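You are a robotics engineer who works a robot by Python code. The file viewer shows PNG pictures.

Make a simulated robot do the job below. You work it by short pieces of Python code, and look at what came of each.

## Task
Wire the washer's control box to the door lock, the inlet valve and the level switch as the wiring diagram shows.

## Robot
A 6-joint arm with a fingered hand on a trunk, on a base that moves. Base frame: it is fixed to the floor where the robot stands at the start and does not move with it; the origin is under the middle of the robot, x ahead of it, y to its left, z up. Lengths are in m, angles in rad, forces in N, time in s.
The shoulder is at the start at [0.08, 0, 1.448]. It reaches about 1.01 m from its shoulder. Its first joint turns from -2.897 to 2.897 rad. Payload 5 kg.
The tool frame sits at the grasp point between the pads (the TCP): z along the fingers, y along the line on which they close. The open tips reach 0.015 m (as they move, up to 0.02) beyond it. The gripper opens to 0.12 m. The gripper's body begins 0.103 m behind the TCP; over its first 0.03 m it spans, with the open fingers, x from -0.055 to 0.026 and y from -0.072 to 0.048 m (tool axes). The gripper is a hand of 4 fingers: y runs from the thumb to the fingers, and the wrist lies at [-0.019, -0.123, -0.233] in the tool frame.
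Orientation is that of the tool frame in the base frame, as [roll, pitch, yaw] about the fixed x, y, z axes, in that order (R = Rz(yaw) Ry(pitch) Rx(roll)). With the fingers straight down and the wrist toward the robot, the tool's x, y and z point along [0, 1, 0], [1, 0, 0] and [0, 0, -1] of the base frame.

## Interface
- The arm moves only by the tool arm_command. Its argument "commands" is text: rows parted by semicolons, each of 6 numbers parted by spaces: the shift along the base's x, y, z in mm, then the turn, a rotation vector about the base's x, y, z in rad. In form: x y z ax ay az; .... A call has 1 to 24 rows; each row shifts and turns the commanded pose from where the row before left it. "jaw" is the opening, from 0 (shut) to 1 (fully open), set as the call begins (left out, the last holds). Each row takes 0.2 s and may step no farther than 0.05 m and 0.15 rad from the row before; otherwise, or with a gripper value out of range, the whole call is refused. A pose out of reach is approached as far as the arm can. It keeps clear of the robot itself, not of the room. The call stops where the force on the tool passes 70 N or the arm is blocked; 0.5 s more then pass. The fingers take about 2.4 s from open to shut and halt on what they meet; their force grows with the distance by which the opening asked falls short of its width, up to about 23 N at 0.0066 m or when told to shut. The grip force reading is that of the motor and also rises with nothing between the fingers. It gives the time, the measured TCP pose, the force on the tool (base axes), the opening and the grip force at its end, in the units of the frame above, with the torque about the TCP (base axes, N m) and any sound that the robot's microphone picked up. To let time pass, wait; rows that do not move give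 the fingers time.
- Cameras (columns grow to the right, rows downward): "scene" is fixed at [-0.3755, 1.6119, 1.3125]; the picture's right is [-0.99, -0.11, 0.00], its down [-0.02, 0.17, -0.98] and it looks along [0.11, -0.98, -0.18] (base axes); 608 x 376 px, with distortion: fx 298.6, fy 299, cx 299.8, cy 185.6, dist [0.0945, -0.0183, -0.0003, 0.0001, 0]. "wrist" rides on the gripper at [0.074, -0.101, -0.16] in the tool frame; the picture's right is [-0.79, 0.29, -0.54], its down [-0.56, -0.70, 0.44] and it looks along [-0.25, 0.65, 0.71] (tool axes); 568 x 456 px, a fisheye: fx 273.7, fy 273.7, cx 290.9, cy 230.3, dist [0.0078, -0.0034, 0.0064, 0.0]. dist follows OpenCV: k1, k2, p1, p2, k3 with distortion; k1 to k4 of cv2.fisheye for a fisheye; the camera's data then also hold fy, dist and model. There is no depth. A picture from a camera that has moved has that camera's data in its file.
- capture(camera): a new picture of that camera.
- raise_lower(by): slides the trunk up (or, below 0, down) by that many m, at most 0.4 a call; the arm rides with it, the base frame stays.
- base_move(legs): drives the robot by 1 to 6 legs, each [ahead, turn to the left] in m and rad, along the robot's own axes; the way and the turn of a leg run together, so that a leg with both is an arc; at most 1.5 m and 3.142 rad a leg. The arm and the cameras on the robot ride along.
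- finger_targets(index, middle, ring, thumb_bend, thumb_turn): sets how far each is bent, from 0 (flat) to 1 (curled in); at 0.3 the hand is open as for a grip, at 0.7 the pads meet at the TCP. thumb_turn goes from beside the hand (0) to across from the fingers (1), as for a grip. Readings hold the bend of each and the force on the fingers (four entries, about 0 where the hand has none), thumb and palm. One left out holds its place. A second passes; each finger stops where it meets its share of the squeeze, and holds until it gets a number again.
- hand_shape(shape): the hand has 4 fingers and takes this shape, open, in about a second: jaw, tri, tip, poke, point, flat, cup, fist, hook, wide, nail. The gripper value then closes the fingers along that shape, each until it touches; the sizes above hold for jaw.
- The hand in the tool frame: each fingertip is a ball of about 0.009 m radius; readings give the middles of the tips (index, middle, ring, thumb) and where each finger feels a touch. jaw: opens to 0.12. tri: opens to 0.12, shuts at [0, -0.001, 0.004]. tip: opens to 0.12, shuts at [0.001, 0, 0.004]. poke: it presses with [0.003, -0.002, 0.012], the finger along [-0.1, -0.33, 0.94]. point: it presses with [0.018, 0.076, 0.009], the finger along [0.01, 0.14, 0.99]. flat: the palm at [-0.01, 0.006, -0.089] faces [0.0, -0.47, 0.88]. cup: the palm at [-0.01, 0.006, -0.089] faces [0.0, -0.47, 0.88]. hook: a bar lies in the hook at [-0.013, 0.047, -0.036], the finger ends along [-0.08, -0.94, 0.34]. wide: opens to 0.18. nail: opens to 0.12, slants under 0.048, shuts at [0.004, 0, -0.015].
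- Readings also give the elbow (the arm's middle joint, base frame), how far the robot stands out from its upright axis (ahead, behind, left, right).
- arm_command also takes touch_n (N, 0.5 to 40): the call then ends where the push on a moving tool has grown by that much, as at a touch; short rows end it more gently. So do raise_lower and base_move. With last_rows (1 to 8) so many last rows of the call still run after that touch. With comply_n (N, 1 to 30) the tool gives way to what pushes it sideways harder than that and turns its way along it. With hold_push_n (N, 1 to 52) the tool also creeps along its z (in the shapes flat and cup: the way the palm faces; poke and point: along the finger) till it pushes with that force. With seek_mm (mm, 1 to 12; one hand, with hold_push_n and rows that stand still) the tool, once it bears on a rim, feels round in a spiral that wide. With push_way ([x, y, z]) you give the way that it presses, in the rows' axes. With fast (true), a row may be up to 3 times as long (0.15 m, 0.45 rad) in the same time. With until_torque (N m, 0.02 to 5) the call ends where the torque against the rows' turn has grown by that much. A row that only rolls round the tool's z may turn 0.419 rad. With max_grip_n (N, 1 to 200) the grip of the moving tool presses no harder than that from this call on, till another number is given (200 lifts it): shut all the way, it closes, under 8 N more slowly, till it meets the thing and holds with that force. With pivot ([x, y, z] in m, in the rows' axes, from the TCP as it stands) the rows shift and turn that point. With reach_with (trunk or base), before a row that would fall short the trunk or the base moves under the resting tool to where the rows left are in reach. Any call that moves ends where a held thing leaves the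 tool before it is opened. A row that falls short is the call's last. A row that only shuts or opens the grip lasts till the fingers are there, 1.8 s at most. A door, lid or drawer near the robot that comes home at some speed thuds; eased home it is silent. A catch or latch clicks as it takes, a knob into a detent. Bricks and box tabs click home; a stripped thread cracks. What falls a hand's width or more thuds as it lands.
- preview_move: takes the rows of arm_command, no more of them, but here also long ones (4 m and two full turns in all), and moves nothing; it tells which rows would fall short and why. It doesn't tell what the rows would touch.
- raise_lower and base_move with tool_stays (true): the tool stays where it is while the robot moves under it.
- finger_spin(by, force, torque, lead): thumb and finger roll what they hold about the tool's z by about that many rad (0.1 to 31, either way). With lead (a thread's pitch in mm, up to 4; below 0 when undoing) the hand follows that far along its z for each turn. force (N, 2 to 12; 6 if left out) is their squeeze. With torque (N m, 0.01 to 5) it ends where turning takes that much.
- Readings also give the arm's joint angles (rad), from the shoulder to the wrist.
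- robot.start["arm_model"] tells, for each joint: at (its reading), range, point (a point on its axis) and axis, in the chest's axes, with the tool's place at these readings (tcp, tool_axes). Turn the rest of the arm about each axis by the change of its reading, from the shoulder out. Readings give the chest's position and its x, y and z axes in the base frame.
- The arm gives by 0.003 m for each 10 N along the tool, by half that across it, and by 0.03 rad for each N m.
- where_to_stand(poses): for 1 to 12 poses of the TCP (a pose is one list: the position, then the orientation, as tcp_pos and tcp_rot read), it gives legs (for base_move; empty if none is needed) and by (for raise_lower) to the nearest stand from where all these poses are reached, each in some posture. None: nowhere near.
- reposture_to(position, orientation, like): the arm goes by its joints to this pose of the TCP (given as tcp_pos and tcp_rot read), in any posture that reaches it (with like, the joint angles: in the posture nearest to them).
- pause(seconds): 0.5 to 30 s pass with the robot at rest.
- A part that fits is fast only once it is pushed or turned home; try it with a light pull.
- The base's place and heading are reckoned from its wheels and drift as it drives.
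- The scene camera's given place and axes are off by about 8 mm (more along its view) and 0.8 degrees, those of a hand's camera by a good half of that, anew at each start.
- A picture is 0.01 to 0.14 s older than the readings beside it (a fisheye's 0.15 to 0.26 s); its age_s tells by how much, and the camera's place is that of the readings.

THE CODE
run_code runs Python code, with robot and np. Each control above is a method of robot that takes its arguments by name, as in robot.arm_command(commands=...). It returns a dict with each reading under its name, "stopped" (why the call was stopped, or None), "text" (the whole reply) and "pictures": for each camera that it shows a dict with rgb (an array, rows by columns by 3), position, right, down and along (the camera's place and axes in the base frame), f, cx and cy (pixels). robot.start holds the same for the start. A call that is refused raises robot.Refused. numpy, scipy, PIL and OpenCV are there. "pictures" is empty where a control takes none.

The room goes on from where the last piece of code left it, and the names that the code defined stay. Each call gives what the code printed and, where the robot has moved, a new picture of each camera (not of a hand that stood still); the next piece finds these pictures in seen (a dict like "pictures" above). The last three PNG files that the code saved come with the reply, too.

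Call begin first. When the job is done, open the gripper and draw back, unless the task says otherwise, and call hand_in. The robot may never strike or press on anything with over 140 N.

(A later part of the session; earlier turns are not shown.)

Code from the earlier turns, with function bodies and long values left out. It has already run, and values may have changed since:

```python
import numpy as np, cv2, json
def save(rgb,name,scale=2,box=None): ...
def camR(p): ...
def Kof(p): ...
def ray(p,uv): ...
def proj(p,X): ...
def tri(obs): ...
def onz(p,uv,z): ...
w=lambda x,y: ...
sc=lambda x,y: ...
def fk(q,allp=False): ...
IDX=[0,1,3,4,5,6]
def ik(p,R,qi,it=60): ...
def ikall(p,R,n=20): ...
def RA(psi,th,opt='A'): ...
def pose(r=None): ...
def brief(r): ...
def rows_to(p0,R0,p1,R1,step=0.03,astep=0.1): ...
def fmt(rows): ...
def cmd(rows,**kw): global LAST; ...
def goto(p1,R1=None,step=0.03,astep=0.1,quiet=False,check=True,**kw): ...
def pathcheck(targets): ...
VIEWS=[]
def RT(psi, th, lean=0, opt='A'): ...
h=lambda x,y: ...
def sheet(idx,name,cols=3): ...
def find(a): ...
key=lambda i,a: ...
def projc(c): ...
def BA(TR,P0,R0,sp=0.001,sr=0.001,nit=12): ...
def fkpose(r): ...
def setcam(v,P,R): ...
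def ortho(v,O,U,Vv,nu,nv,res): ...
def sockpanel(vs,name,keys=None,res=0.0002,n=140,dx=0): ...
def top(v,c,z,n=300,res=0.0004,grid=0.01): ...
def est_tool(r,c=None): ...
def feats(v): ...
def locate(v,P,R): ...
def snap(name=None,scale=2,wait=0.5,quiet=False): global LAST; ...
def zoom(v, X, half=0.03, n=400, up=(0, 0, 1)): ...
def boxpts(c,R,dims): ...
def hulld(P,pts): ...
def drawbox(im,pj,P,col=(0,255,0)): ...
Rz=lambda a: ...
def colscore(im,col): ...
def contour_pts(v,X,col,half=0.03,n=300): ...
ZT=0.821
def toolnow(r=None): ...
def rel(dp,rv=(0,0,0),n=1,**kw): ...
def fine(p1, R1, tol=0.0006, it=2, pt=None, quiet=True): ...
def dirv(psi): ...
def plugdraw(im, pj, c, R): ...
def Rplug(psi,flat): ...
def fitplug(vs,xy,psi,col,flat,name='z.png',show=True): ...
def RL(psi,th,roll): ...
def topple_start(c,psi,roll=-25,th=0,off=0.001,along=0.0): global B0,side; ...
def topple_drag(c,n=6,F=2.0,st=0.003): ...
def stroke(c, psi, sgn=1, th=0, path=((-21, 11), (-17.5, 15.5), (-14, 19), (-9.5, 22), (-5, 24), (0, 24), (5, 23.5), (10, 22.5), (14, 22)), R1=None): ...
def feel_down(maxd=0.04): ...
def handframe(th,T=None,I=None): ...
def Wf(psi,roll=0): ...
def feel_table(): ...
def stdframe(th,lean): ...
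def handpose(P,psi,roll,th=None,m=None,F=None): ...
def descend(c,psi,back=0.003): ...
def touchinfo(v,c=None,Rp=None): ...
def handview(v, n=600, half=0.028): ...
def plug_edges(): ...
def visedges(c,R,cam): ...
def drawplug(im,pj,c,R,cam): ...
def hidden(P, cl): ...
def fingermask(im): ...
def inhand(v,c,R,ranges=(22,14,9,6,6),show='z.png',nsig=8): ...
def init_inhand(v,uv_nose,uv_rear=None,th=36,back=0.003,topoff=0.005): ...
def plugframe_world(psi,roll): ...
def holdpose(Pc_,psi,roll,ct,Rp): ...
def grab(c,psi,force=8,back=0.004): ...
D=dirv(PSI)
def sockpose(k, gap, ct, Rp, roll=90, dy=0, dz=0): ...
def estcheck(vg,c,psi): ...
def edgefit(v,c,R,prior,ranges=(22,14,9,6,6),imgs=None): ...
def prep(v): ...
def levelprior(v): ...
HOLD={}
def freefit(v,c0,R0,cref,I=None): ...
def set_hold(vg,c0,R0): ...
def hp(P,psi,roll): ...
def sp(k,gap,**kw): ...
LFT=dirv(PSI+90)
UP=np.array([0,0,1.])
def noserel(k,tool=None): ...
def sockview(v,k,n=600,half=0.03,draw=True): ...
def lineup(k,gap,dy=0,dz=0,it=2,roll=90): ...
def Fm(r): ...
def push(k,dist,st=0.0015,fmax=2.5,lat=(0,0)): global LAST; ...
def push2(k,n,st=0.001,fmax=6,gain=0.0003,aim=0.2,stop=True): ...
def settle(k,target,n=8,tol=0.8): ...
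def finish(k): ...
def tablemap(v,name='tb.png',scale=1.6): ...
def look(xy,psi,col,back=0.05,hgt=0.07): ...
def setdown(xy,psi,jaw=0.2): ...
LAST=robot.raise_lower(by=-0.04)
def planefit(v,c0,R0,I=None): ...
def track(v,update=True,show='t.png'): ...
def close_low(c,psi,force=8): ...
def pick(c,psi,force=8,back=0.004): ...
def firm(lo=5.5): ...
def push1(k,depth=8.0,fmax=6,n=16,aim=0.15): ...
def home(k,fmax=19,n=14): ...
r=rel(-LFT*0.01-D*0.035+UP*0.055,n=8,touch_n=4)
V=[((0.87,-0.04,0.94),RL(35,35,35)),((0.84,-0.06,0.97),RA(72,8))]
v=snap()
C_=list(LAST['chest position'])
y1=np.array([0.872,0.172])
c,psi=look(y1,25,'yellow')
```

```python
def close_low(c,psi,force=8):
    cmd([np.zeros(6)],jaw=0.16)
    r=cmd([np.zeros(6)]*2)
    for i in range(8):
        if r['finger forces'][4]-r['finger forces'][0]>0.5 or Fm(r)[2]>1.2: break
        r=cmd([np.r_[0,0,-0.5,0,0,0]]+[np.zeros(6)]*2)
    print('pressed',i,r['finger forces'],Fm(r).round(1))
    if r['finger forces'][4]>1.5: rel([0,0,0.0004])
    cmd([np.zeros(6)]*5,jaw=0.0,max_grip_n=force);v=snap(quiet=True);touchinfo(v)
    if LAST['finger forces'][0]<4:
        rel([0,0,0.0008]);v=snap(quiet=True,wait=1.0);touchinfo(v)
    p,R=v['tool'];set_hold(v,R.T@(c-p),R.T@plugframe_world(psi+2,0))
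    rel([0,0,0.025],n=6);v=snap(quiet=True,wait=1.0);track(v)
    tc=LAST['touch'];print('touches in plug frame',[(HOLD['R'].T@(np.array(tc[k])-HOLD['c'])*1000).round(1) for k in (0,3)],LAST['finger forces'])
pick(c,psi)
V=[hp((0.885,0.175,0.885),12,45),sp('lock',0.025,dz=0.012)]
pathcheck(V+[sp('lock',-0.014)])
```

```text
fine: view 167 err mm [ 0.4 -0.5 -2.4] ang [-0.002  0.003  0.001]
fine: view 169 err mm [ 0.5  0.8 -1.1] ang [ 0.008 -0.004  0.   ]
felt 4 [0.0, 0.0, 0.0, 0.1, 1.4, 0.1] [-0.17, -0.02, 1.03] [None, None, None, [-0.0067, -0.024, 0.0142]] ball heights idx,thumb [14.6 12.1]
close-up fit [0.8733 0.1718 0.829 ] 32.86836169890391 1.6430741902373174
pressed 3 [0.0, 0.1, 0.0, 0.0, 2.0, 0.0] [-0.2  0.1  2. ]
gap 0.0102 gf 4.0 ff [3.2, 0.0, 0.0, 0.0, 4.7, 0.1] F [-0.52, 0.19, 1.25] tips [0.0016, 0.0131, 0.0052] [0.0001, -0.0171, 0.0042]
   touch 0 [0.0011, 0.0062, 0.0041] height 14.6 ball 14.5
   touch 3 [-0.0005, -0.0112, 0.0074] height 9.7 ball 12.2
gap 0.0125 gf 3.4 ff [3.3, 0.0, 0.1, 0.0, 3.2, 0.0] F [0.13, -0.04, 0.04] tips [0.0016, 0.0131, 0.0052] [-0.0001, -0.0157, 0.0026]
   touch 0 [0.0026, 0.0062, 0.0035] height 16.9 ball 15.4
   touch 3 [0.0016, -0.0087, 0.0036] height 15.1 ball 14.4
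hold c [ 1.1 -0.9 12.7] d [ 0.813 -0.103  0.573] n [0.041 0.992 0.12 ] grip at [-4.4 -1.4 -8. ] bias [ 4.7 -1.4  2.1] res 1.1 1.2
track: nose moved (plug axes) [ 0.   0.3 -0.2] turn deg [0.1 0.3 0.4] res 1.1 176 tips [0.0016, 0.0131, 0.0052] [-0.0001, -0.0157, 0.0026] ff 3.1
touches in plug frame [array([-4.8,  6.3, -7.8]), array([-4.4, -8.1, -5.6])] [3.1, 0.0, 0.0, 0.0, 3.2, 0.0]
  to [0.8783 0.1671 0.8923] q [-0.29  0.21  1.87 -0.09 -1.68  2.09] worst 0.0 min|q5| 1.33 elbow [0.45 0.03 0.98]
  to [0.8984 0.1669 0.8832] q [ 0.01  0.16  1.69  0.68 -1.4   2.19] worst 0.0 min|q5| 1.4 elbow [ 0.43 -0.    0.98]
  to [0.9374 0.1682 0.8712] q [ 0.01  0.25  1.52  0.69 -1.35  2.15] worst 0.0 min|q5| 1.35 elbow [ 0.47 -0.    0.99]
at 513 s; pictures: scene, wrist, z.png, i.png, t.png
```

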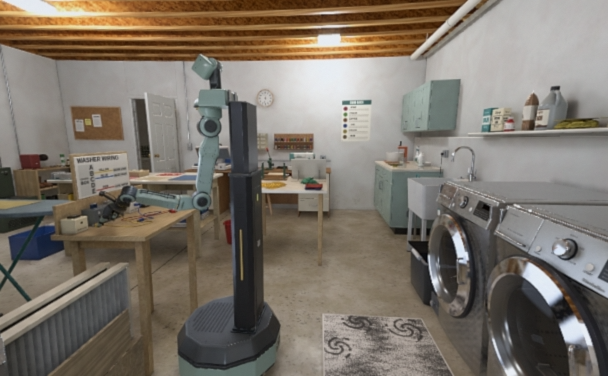

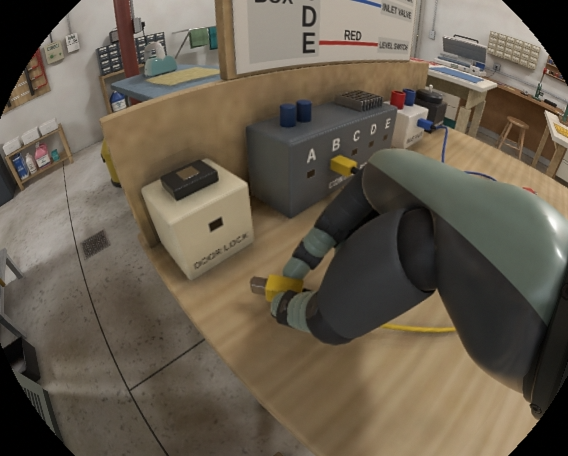

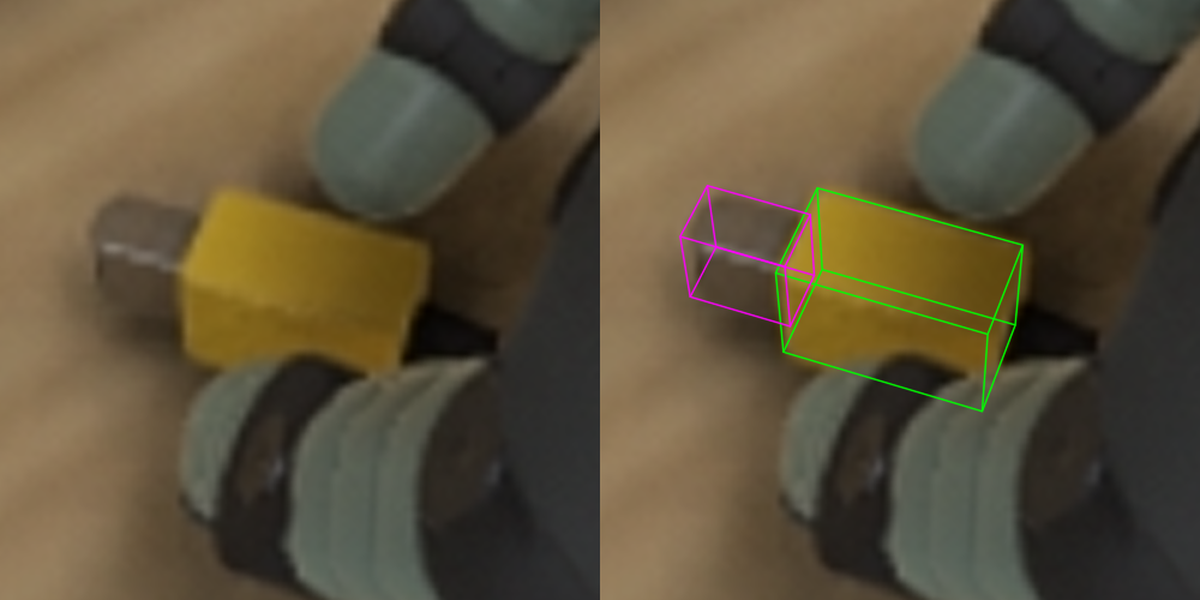

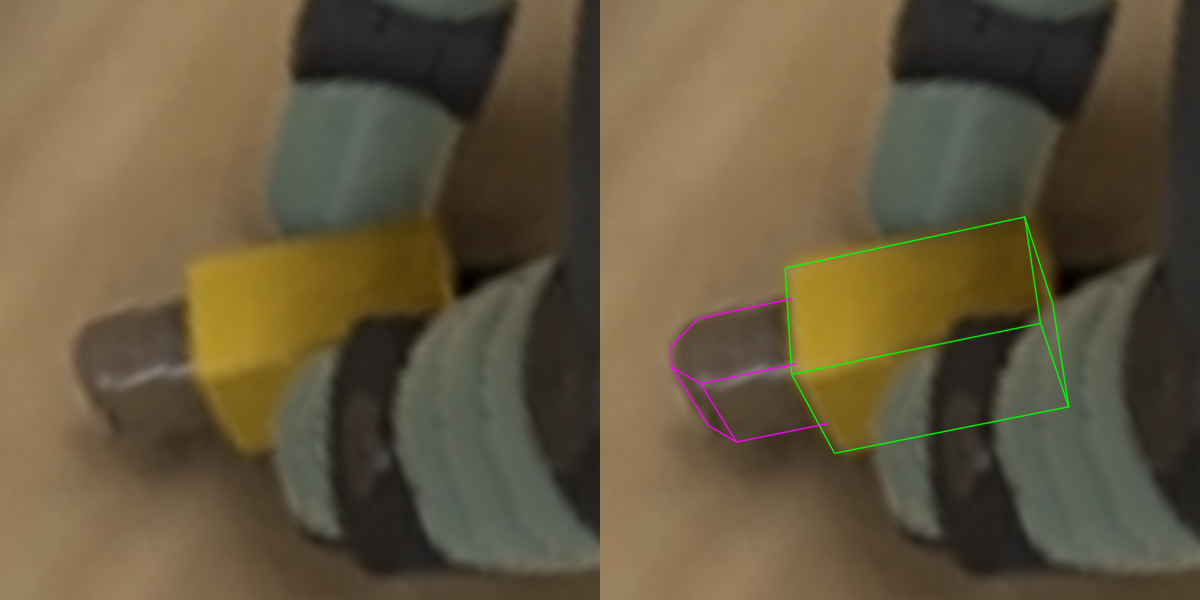

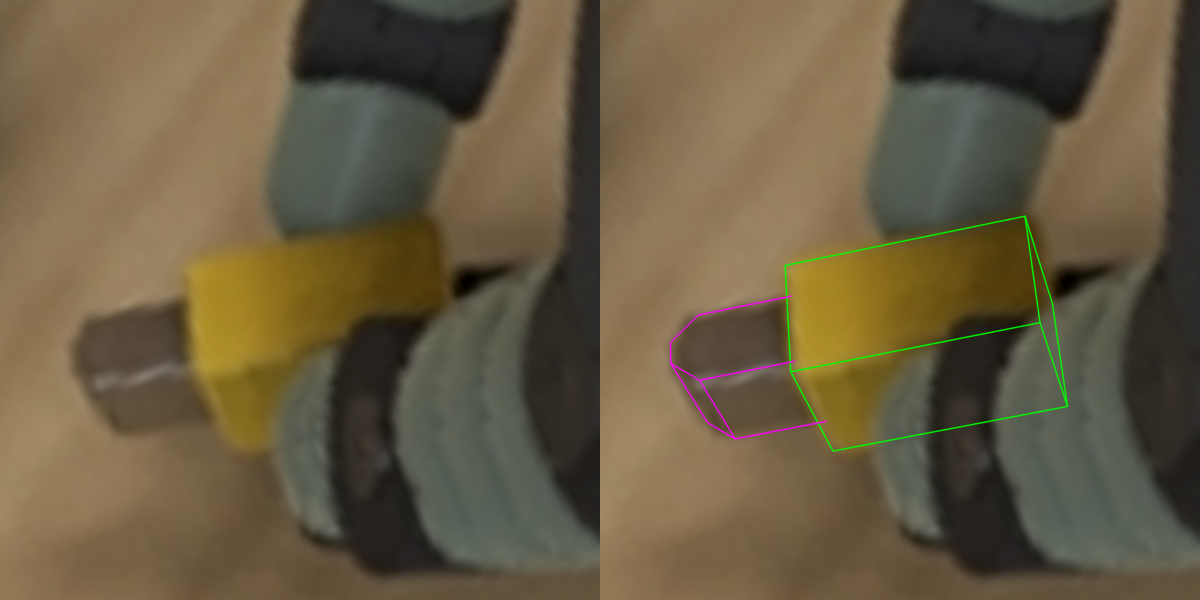

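```python
def touchplug():
    tc=LAST['touch'];print('touches in plug frame',[(HOLD['R'].T@(np.array(tc[k])-HOLD['c'])*1000).round(1) for k in (0,3)],LAST['finger forces'])
set_hold(VIEWS[-3],HOLD['c0'],HOLD['R0']);track(VIEWS[-1]);touchplug()
firm();touchplug()
for i in range(3):
    LAST=robot.pause(seconds=0.5);touchplug()
```

```text
hold c [ 1.8 -1.9 12. ] d [ 0.814 -0.075  0.576] n [0.018 0.994 0.103] grip at [-4.7 -1.3 -4.1] bias [ 6.5 -0.5  1.9] res 1.7 1.0
track: nose moved (plug axes) [-0.5  0.1  0. ] turn deg [-0.1 -0.5 -0.7] res 1.1 176 tips [0.0016, 0.0131, 0.0052] [-0.0001, -0.0157, 0.0026] ff 3.1
touches in plug frame [array([-4.5,  7.1, -6.7]), array([-4.2, -7.3, -4.6])] [3.1, 0.0, 0.0, 0.0, 3.2, 0.0]
9 [3.3, 0.1, 0.0, 0.1, 3.2, 0.0] 4.0 [0.0004, -0.0157, 0.0034]
10.5 [3.4, 0.0, 0.0, 0.0, 3.4, 0.0] 4.7 [0.0004, -0.0157, 0.0034]
12 [4.8, 0.0, 0.1, 0.0, 4.8, 0.0] 5.1 [0.0004, -0.0157, 0.0034]
14 [5.4, 0.0, 0.1, 0.0, 5.5, 0.1] 6.8 [0.0004, -0.0157, 0.0034]
track: nose moved (plug axes) [ 0.1  0.1 -0.1] turn deg [-0.1 -0.3 -0.5] res 1.5 163 tips [0.0016, 0.0131, 0.0052] [0.0004, -0.0157, 0.0034] ff 5.4
touches in plug frame [array([-5.4,  6. , -7.5]), array([-4.5, -7. , -5.5])] [5.4, 0.0, 0.1, 0.0, 5.5, 0.1]
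touches in plug frame [array([-5.5,  7.1, -7.5]), array([-4.8, -7.2, -5.3])] [5.3, 0.1, 0.0, 0.1, 5.4, 0.1]
touches in plug frame [array([-6.1,  7. , -6.3]), array([-4.5, -7.2, -5.3])] [5.4, 0.0, 0.0, 0.0, 5.3, 0.0]
touches in plug frame [array([-5.7,  7.3, -6.8]), array([-5.1, -7.4, -5.6])] [5.4, 0.0, 0.0, 0.0, 5.4, 0.0]
at 518 s; pictures: scene, wrist, i.png, t.png
```

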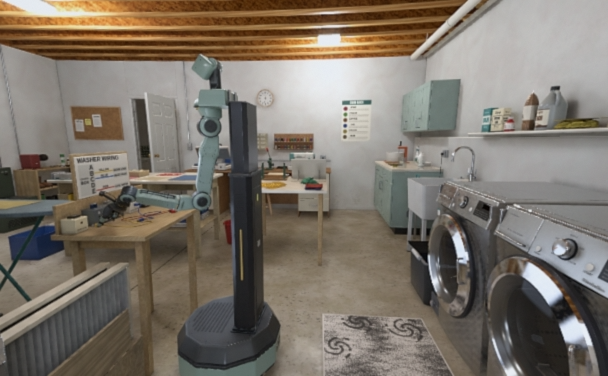

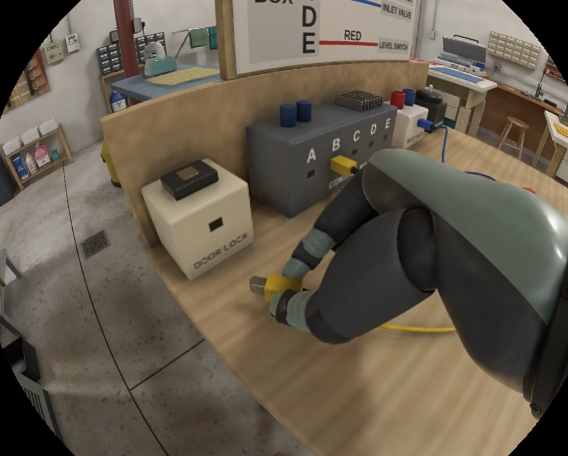

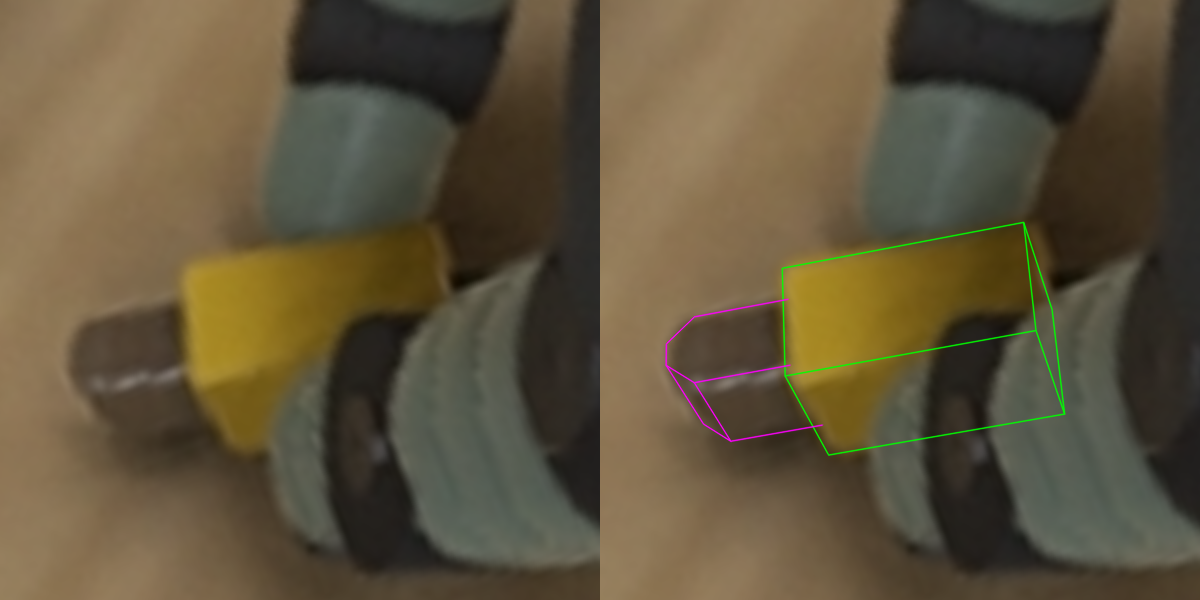

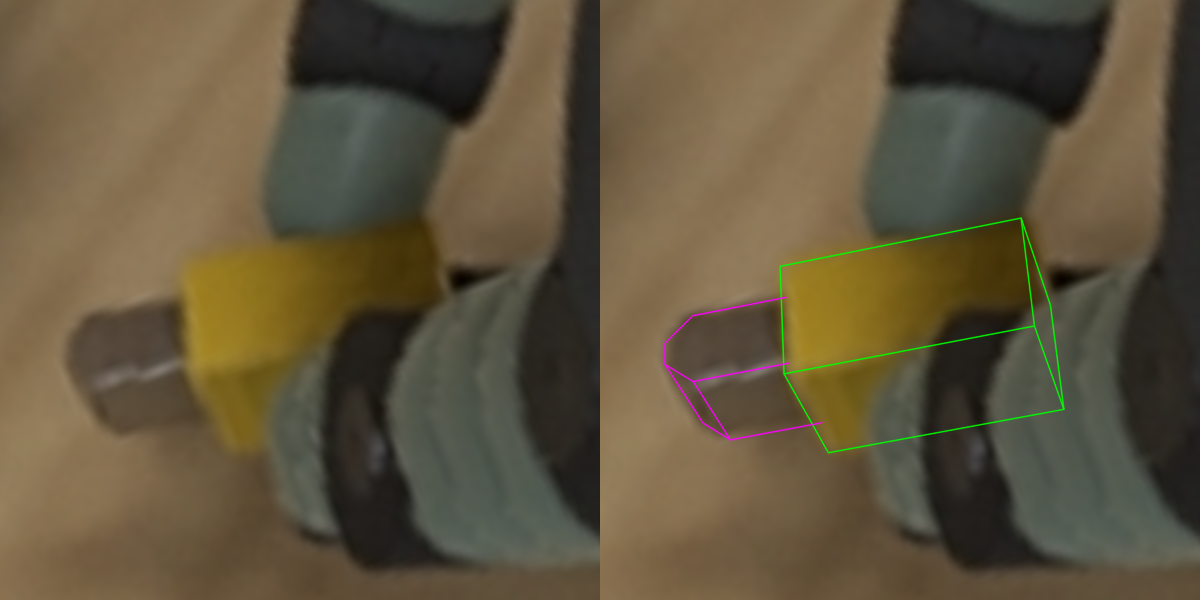

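```python
V=[hp((0.885,0.175,0.885),12,45),sp('lock',0.025,dz=0.012)]
for p_,R_ in V: goto(p_,R_,quiet=True,step=0.015,astep=0.07)
v=snap();track(v,update=False)
v=lineup('lock',0.006)
```

```text
view 175 tool [0.8978 0.1703 0.8823] (22, 0.4, array([-0.1, -0.2,  0.1,  1.5, -1.9,  1.1]))
track: nose moved (plug axes) [-0.2  0.3 -0.2] turn deg [-0.1 -0.4 -0.6] res 1.5 181 tips [0.0016, 0.0131, 0.0052] [0.0004, -0.0157, 0.0034] ff 5.5
fine: view 178 err mm [0.3 0.3 0.5] ang [ 0.004 -0.004  0.   ]
nose rel [-6.4 -0.3 -0.7] [-5.8 -0.1 -0.8] [0.02, 0.05, -0.16]
at 528 s; pictures: scene, wrist, t.png, z.png
```

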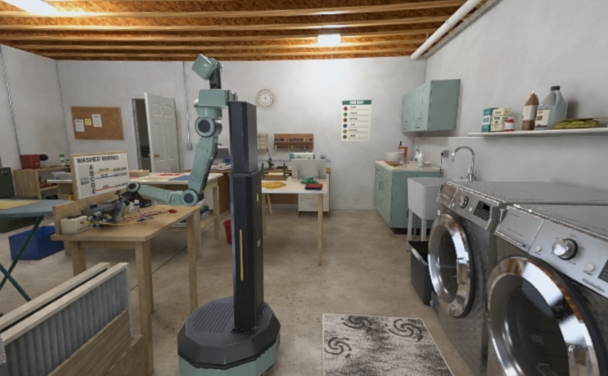

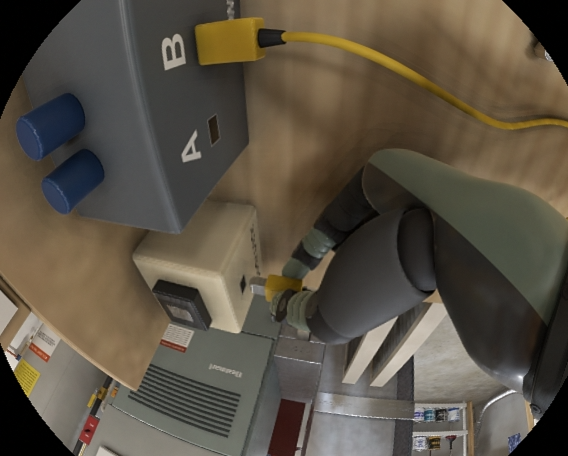

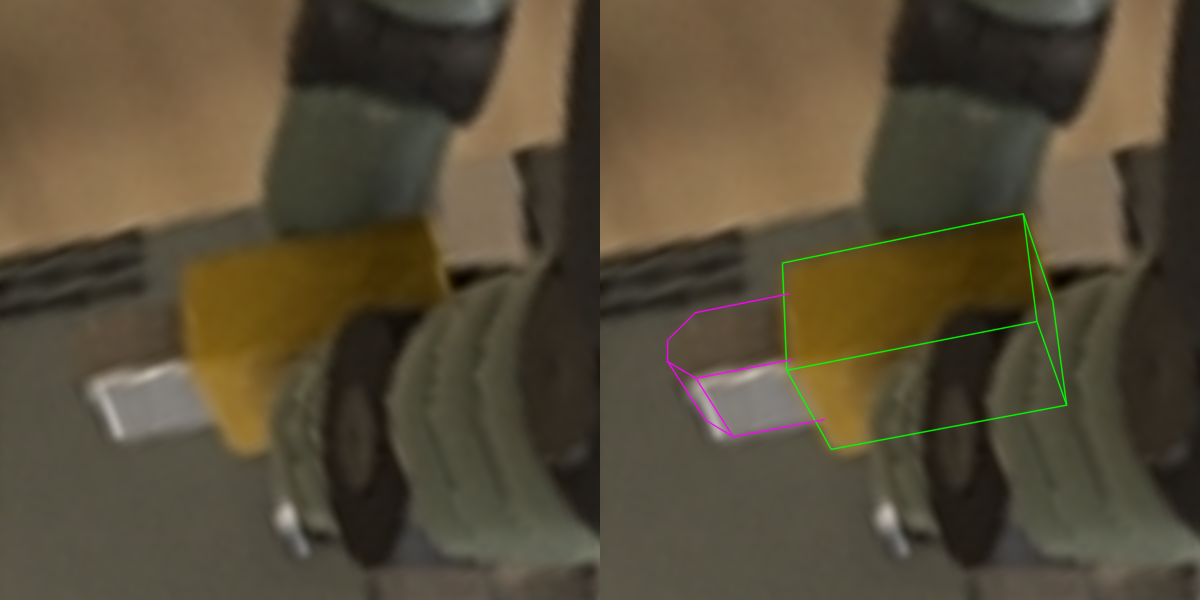

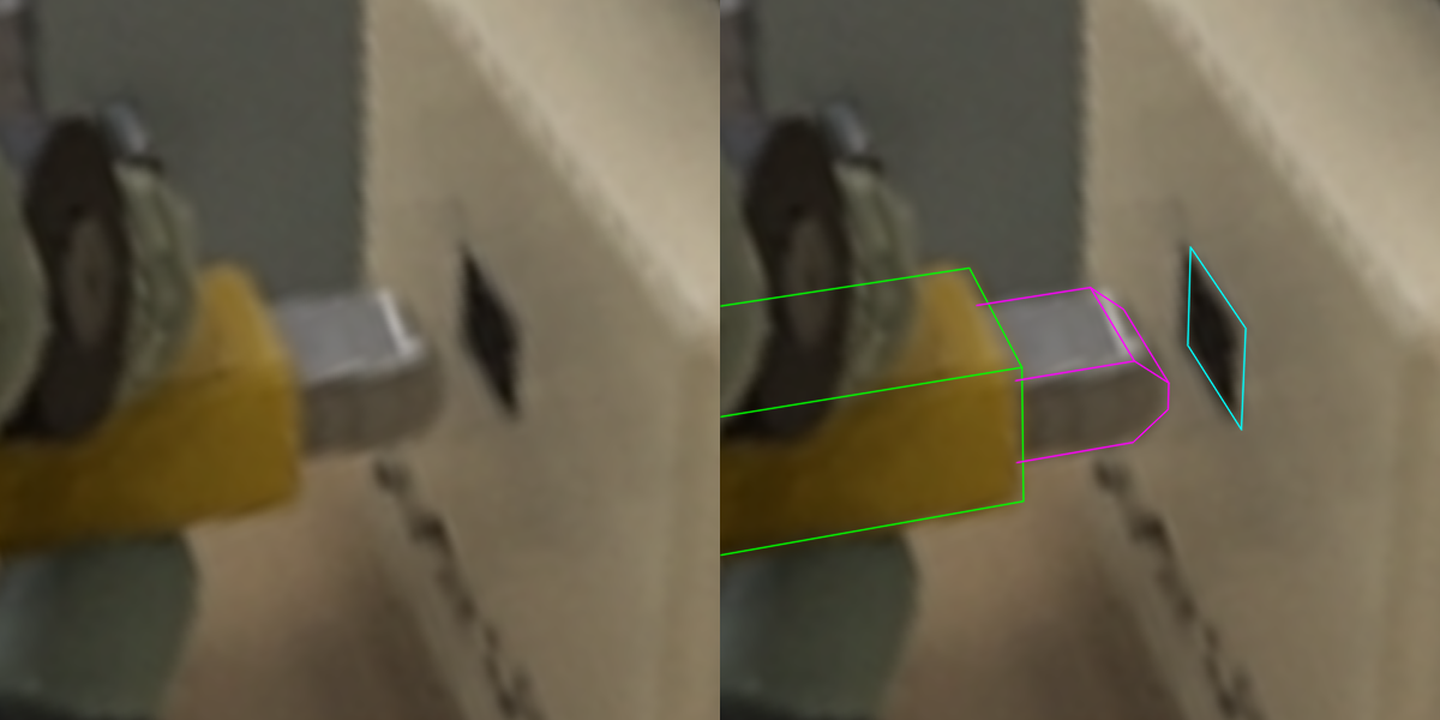

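```python
rel(UP*0.0009)
v=push1('lock')
touchplug()
```

```text
[-3.5 -0.5  0. ] F [-0.1 -0.2 -0.1] th [0.0004, -0.0157, 0.0034] 5.6 [] None
[-2.3 -0.9 -0.9] F [ 0.2 -0.3 -0.4] th [0.0004, -0.0157, 0.0034] 5.5 [] None
[-1.7 -0.3 -1.4] F [ 0.3  0.1 -0.5] th [0.0004, -0.0157, 0.0034] 5.5 [] None
[-0.  -0.1 -1.3] F [ 0.5  0.  -0.6] th [0.0004, -0.0157, 0.0034] 5.5 [] None
[ 1.7 -0.7 -1. ] F [ 0.1  0.2 -0.1] th [0.0004, -0.0157, 0.0034] 5.6 [] None
[ 2.8 -0.3 -0.9] F [ 0.  -0.2 -0.2] th [-0.0005, -0.0159, 0.0032] 5.5 [] None
[ 2.8 -1.6 -0.9] F [-1.2 -0.  -0. ] th [-0.0005, -0.0159, 0.0032] 5.4 [] None
[ 4.7 -2.3 -0.3] F [-1.7 -0.4 -0.4] th [0.0006, -0.0146, 0.003] 7.2 [] None
[ 5.8 -0.8 -1.5] F [-3.3 -1.1 -1.1] th [0.0006, -0.0146, 0.003] 12.7 [] None
[ 5.9 -0.9 -2.3] F [-4.5 -0.9  0. ] th [0.0006, -0.0146, 0.003] 12.0 [] None
[ 6.5 -1.1 -1.9] F [-5.8 -1.3 -0.1] th [0.0006, -0.0146, 0.003] 12.3 [] None
[ 8.1 -1.6 -1.1] F [-4.6 -1.1  0.2] th [0.0006, -0.0146, 0.003] 12.2 [] None
touches in plug frame [array([-5.5,  8.4, -6.9]), array([-4.5, -6.3, -4.6])] [12.2, 0.0, 0.1, 0.0, 12.7, 0.0]
at 540 s; pictures: scene, wrist, z.png
```

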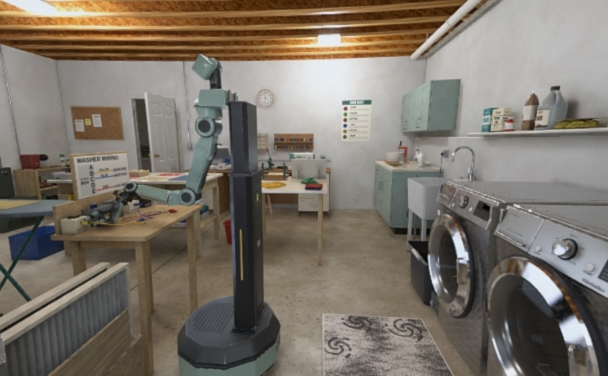

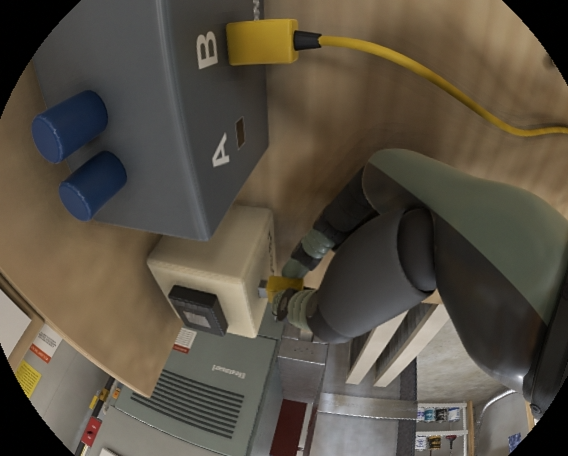

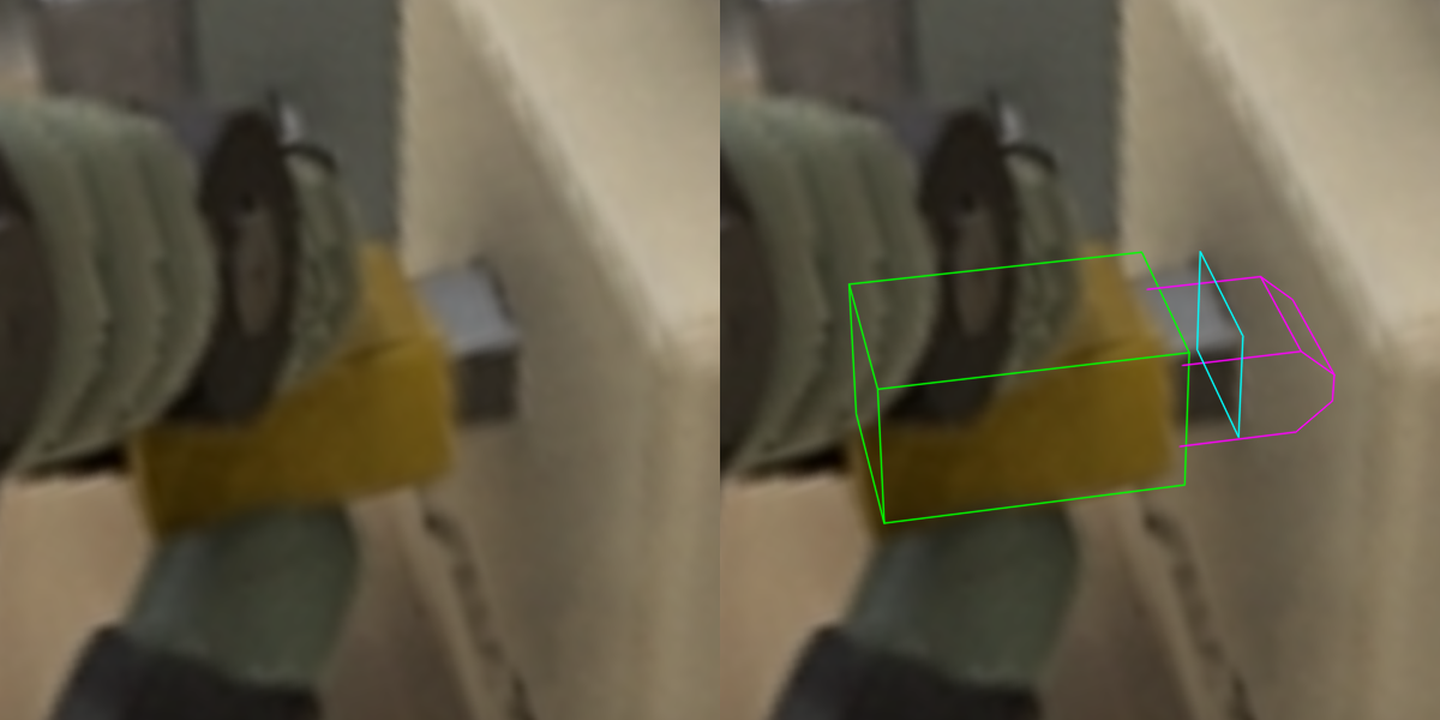

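```python
r=cmd([np.r_[LFT*0.8+UP*0.7,0,0,0]]+[np.zeros(6)]*3);print(Fm(r).round(1))
ok=home('lock')
if ok: v=finish('lock')
```

```text
[-4.7 -1.4 -0.3]
[-4.5 -1.   0.4] [15.6, 0.0, 0.0, 0.1, 15.9, 0.0]
[ 9.  -0.7 -1.5] F [-5.6 -1.4  0.3] th [0.0004, -0.0149, 0.003] 15.5 [] None
[ 9.3 -0.8 -1.6] F [-6.2 -1.4  0.5] th [0.0004, -0.0149, 0.003] 15.8 [] None
[ 9.8 -1.  -0.9] F [-7.6 -2.2 -0.2] th [0.0004, -0.0136, 0.0027] 15.5 [] None
[10.6 -1.6 -1.1] F [-9.5 -1.6  0.6] th [0.0004, -0.0136, 0.0027] 15.9 [] None
[10.9 -0.8 -0.6] F [-11.1  -2.8  -0.3] th [0.0004, -0.0136, 0.0027] 16.3 [] None
[11.2 -1.  -1.6] F [-13.2  -1.6  -0.4] th [0.0004, -0.0136, 0.0027] 17.0 [] None
[11.9 -1.1 -1. ] F [-15.5  -2.7  -0.3] th [0.0004, -0.0136, 0.0027] 17.2 [] None
[14.6 -0.6 -1.3] F [-12.6  -1.2  -1. ] th [0.0004, -0.0136, 0.0027] 16.8 ['heard: snap'] None
   [15.1  0.2 -0.1] F [-8.3 -0.2 -1.1] [] None
   [14.   0.2 -1.1] F [-6.3  0.4 -1.3] [] None
   [13.1 -0.6 -0.9] F [-3.  -0.1 -1.6] [] None
   [13.4 -0.6 -0.7] F [-1.6 -0.1 -0.4] [] None
   [12.8 -0.5 -1.2] F [1.5 0.3 0. ] [] None
   [12.7 -0.6 -1.2] F [1.5 0.3 0. ] [] None
   [12.6 -0.3 -1.3] F [0.3 0.  0.5] [] None
   [12.5 -0.8 -1.9] F [2.1 0.1 0.6] [] None
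   [13.  -0.7 -1.1] F [2.6 0.5 0.1] [] None
   [13.  -0.7 -1.3] F [ 0.8 -0.3 -0.1] [] None
   [13.2 -0.2 -1.6] F [-1.5  0.2  0.3] [] None
open 0.0211 [0.0, 0.1, 0.0, 0.0, 0.0, 0.0] [-0.5 -0.1 -0.1]
None [0.0, 0.0, 0.0, 0.0, 0.0, 0.0] [-0.1  0.7 -0.1]
view 183 tool [0.9242 0.1379 0.871 ] (6,)
at 566 s; pictures: scene, wrist, a.png, z.png, w.png
```

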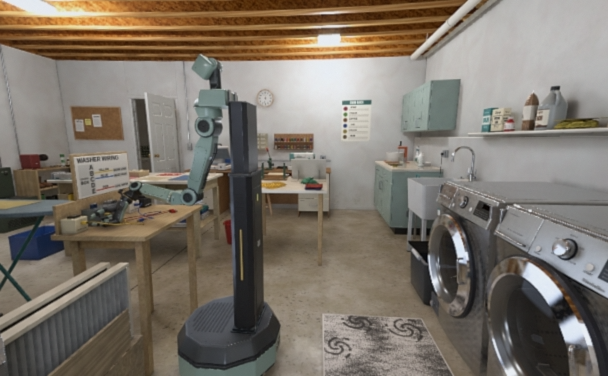

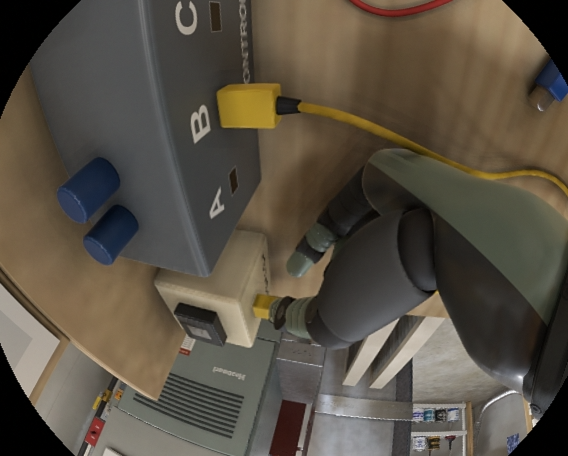

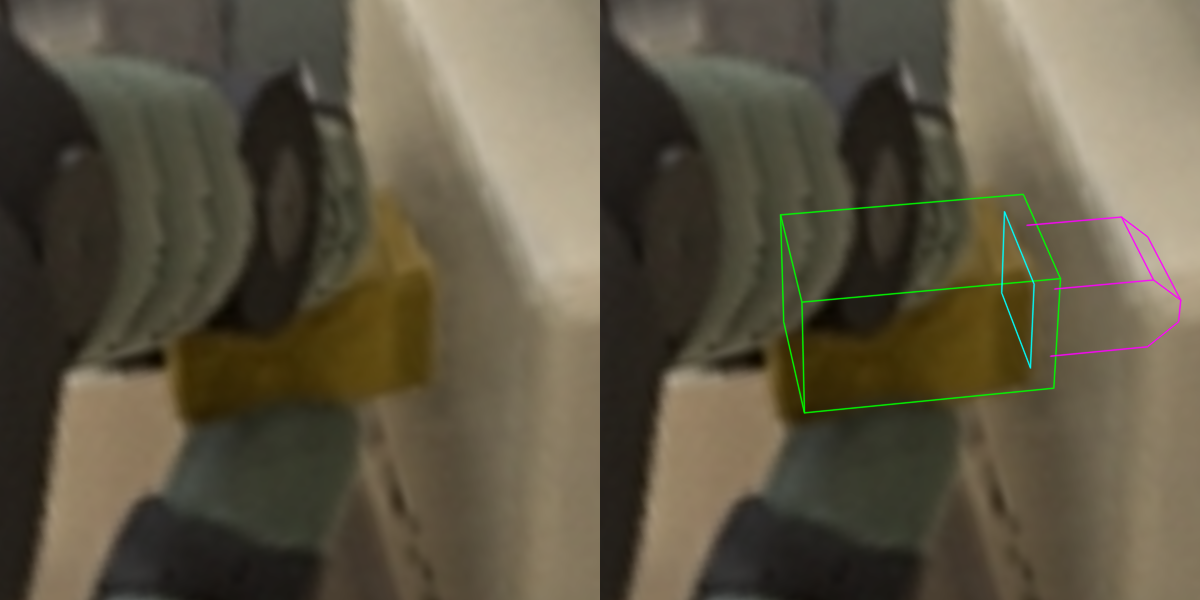

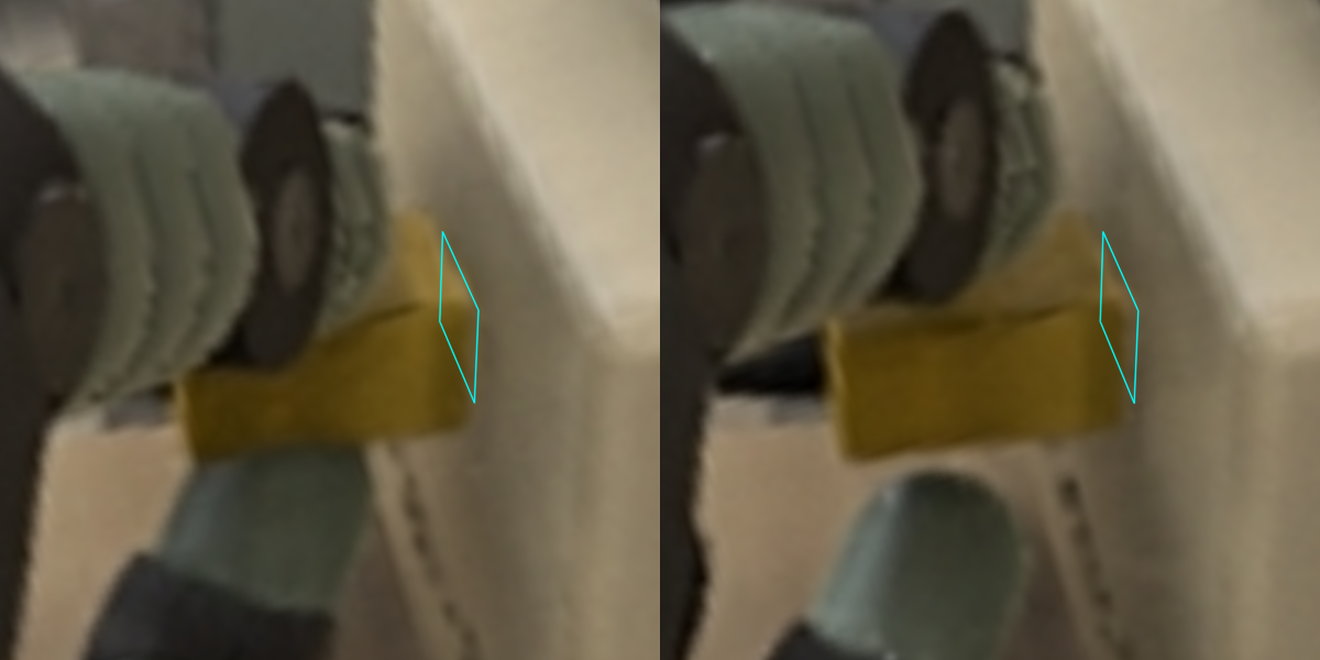

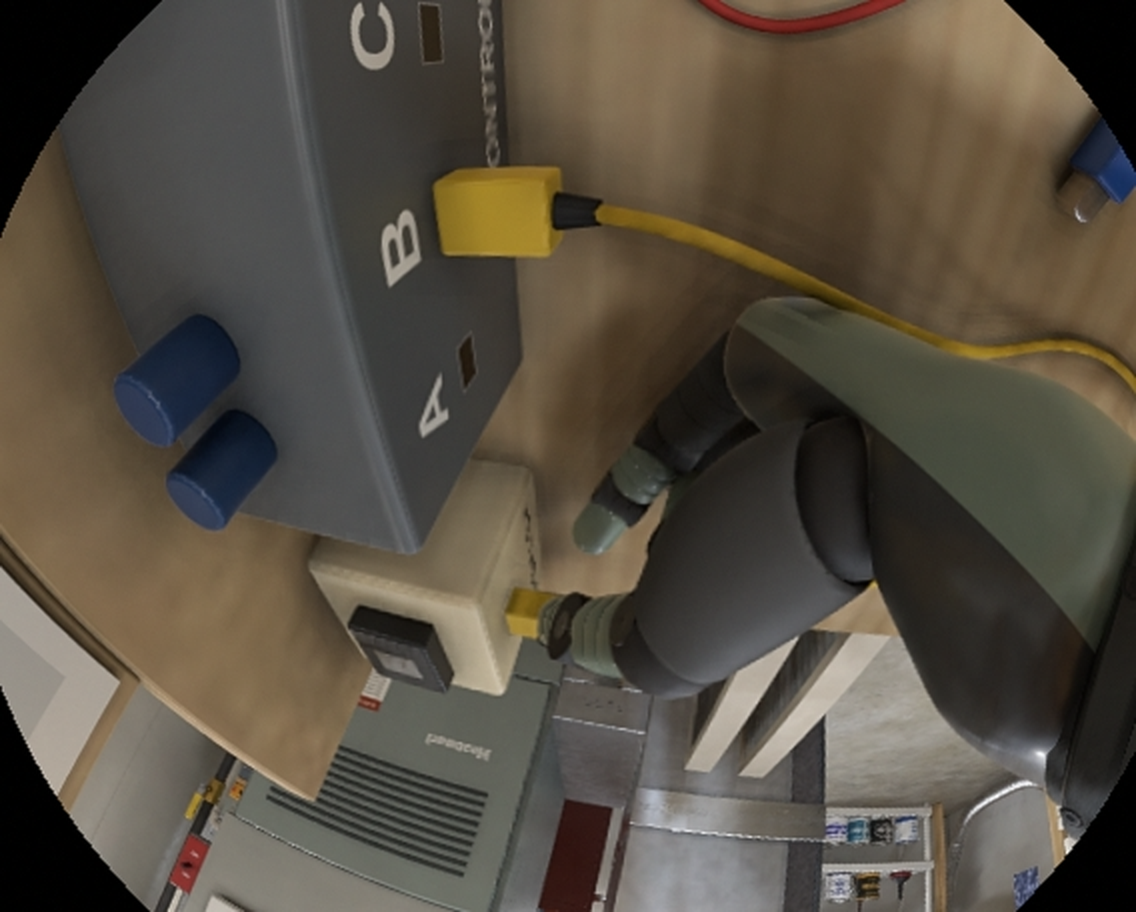

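```python
r=rel(-D*0.03+UP*0.06,n=8,touch_n=4);print(r['stopped'])
V=[((0.87,0.04,0.95),RL(35,35,35)),((0.84,-0.08,0.97),RA(72,8))];pathcheck(V)
for p_,R_ in V: goto(p_,R_,quiet=True)
v=snap();tablemap(v)
c,psi=fitplug([v],[0.781,-0.031],68,'blue',False,'f.png')
pathcheck([handpose(np.r_[c[:2],ZT+0.07]-dirv(psi)*0.05,psi,0),handpose(np.r_[c[:2],ZT+0.012],psi,0)])
```

```text
None
  to [0.87 0.04 0.95] q [ 0.11  0.24  1.99  0.22 -1.78  1.31] worst 0.0 min|q5| 1.57 elbow [ 0.46 -0.02  0.99]
  to [ 0.84 -0.08  0.97] q [ 0.23  0.22  2.14  0.06 -1.7   0.16] worst 0.0 min|q5| 1.7 elbow [ 0.45 -0.03  0.98]
view 184 tool [ 0.8383 -0.0802  0.9685] (211, 0.27, array([ 0.1,  0. , -0.2, -0.6,  0. ,  0.3]))
plug blue upright [ 0.7812 -0.0305 67.4508] res 0.53
  to [ 0.7607 -0.0793  0.8941] q [ 0.58 -0.16  2.13  0.65 -1.3   0.05] worst 0.0 min|q5| 1.3 elbow [0.3  0.01 0.97]
  to [ 0.7799 -0.0331  0.8361] q [ 0.42 -0.2   1.99  0.59 -1.06  0.08] worst 0.0001 min|q5| 1.06 elbow [0.29 0.02 0.97]
at 575 s; pictures: scene, wrist, tb.png, f.png
```

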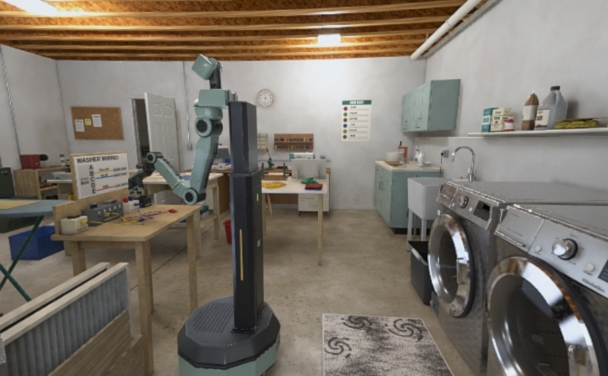

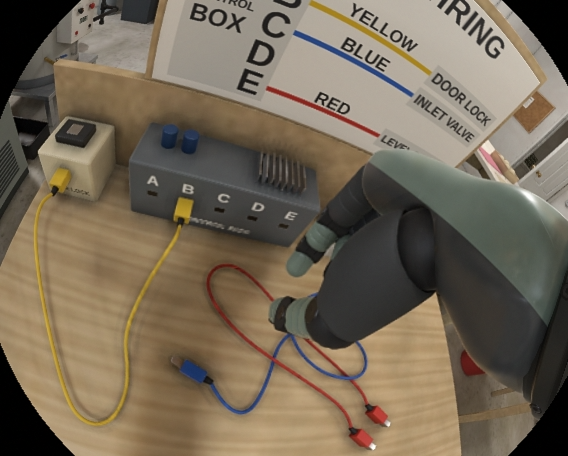

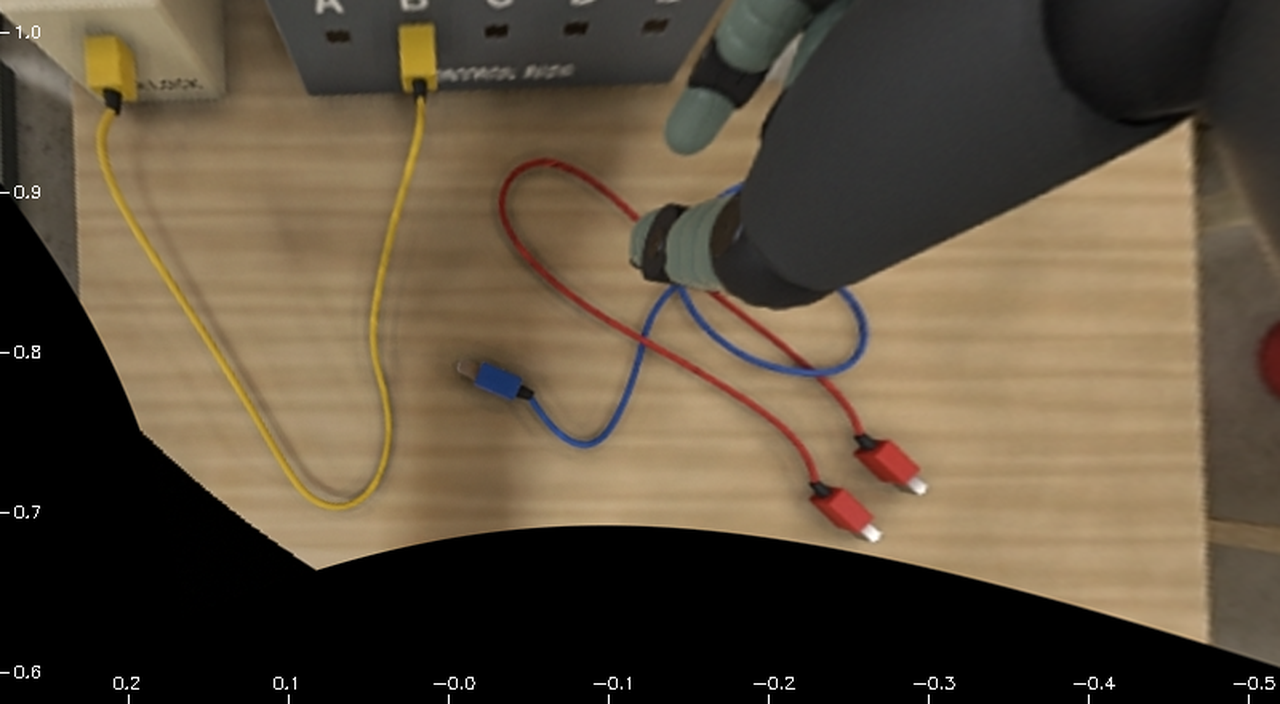

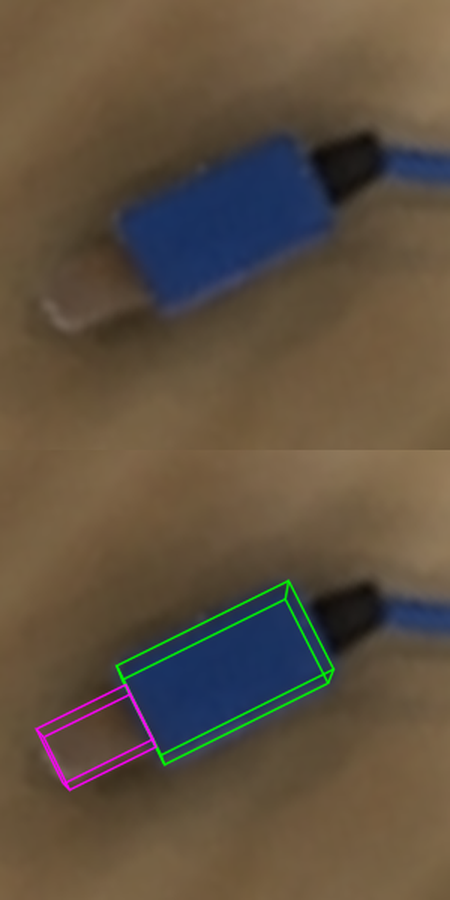

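```python
def close_low(c,psi,force=8):
    cmd([np.zeros(6)],jaw=0.16)
    r=cmd([np.zeros(6)]*2)
    for i in range(8):
        if r['finger forces'][4]-r['finger forces'][0]>0.4 or Fm(r)[2]>1.2: break
        r=cmd([np.r_[0,0,-0.5,0,0,0]]+[np.zeros(6)]*2)
    print('pressed',i,r['finger forces'],Fm(r).round(1))
    cmd([np.zeros(6)]*5,jaw=0.0,max_grip_n=force);v=snap(quiet=True);touchinfo(v)
    p,R=v['tool'];set_hold(v,R.T@(c-p),R.T@plugframe_world(psi+2,0))
    rel([0,0,0.025],n=6);LAST_=robot.pause(seconds=0.5)
    cmd([np.zeros(6)]*2);firm(5);touchplug()
cmd([np.zeros(6)],jaw=0.2)
c,psi=look(c[:2],psi,'blue')
pick(c,psi)
V=[hp((0.86,0.06,0.885),50,10),hp((0.87,0.0,0.89),12,55),sp('C',0.025,dz=0.014)]
pathcheck(V+[sp('C',-0.014)])
```

```text
view 185 tool [ 0.762  -0.0783  0.8944] (238, 0.2, array([ 0.1, -0.2, -0.2,  1.2, -0.7, -0.5]))
plug blue upright [ 0.7814 -0.0305 66.5965] res 1.35
fine: view 187 err mm [-0.4  0.3  0.1] ang [ 0.     0.001 -0.005]
fine: view 189 err mm [-0.2  0.6 -0.4] ang [0.    0.001 0.004]
felt 4 [0.0, 0.1, 0.1, 0.1, 0.6, 0.1] [-0.22, -0.16, 0.84] [None, None, None, [-0.0075, -0.024, 0.0143]] ball heights idx,thumb [15.  12.8]
close-up fit [ 0.7808 -0.0308  0.829 ] 69.45704575521195 1.2157236000445018
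pressed 2 [0.0, 0.0, 0.0, 0.0, 2.9, 0.0] [-0.2 -0.4  2.1]
gap 0.0071 gf 3.2 ff [6.4, 0.0, 0.0, 0.1, 8.2, 0.0] F [-0.02, 0.34, 1.97] tips [0.0026, 0.0135, 0.0047] [0.0011, -0.015, 0.0044]
   touch 0 [0.0027, 0.0073, 0.0047] height 13.9 ball 14.3
   touch 3 [-0.0007, -0.0092, 0.006] height 9.7 ball 11.6
hold c [ 2.2 -0.7 11. ] d [ 0.809 -0.085  0.581] n [0.028 0.994 0.106] grip at [-4.2 -0.9 -3.8] bias [ 3.7 -2.   1.2] res 1.0 1.1
9 [5.0, 0.1, 0.0, 0.0, 4.9, 0.0] 4.1 [0.0012, -0.0137, 0.0044]
10.5 [5.6, 0.0, 0.0, 0.0, 5.5, 0.0] 4.6 [0.0012, -0.0137, 0.0044]
track: nose moved (plug axes) [ 0.   0.6 -0.4] turn deg [0.2 0.6 0.9] res 1.2 160 tips [0.0024, 0.0143, 0.0042] [0.0012, -0.0137, 0.0044] ff 5.4
touches in plug frame [array([-3.9,  7.8, -4.7]), array([-4.2, -6. , -4.3])] [5.4, 0.1, 0.0, 0.0, 5.5, 0.0]
  to [0.8553 0.0533 0.8926] q [-0.06 -0.02  2.05 -0.09 -1.26  1.05] worst 0.0 min|q5| 1.1 elbow [0.36 0.   0.97]
  to [ 0.8632 -0.0074  0.8948] q [ 0.21  0.17  1.91  0.28 -1.72  1.72] worst 0.0 min|q5| 1.3 elbow [ 0.43 -0.02  0.98]
  to [ 0.9051 -0.0358  0.8847] q [ 0.44  0.28  1.51  0.82 -1.62  1.84] worst 0.0 min|q5| 1.62 elbow [ 0.46 -0.07  0.99]
  to [ 0.9441 -0.0345  0.8707] q [ 0.4   0.37  1.33  0.81 -1.54  1.8 ] worst 0.0 min|q5| 1.54 elbow [ 0.49 -0.07  1.01]
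at 596 s; pictures: scene, wrist, z.png, i.png, t.png
```

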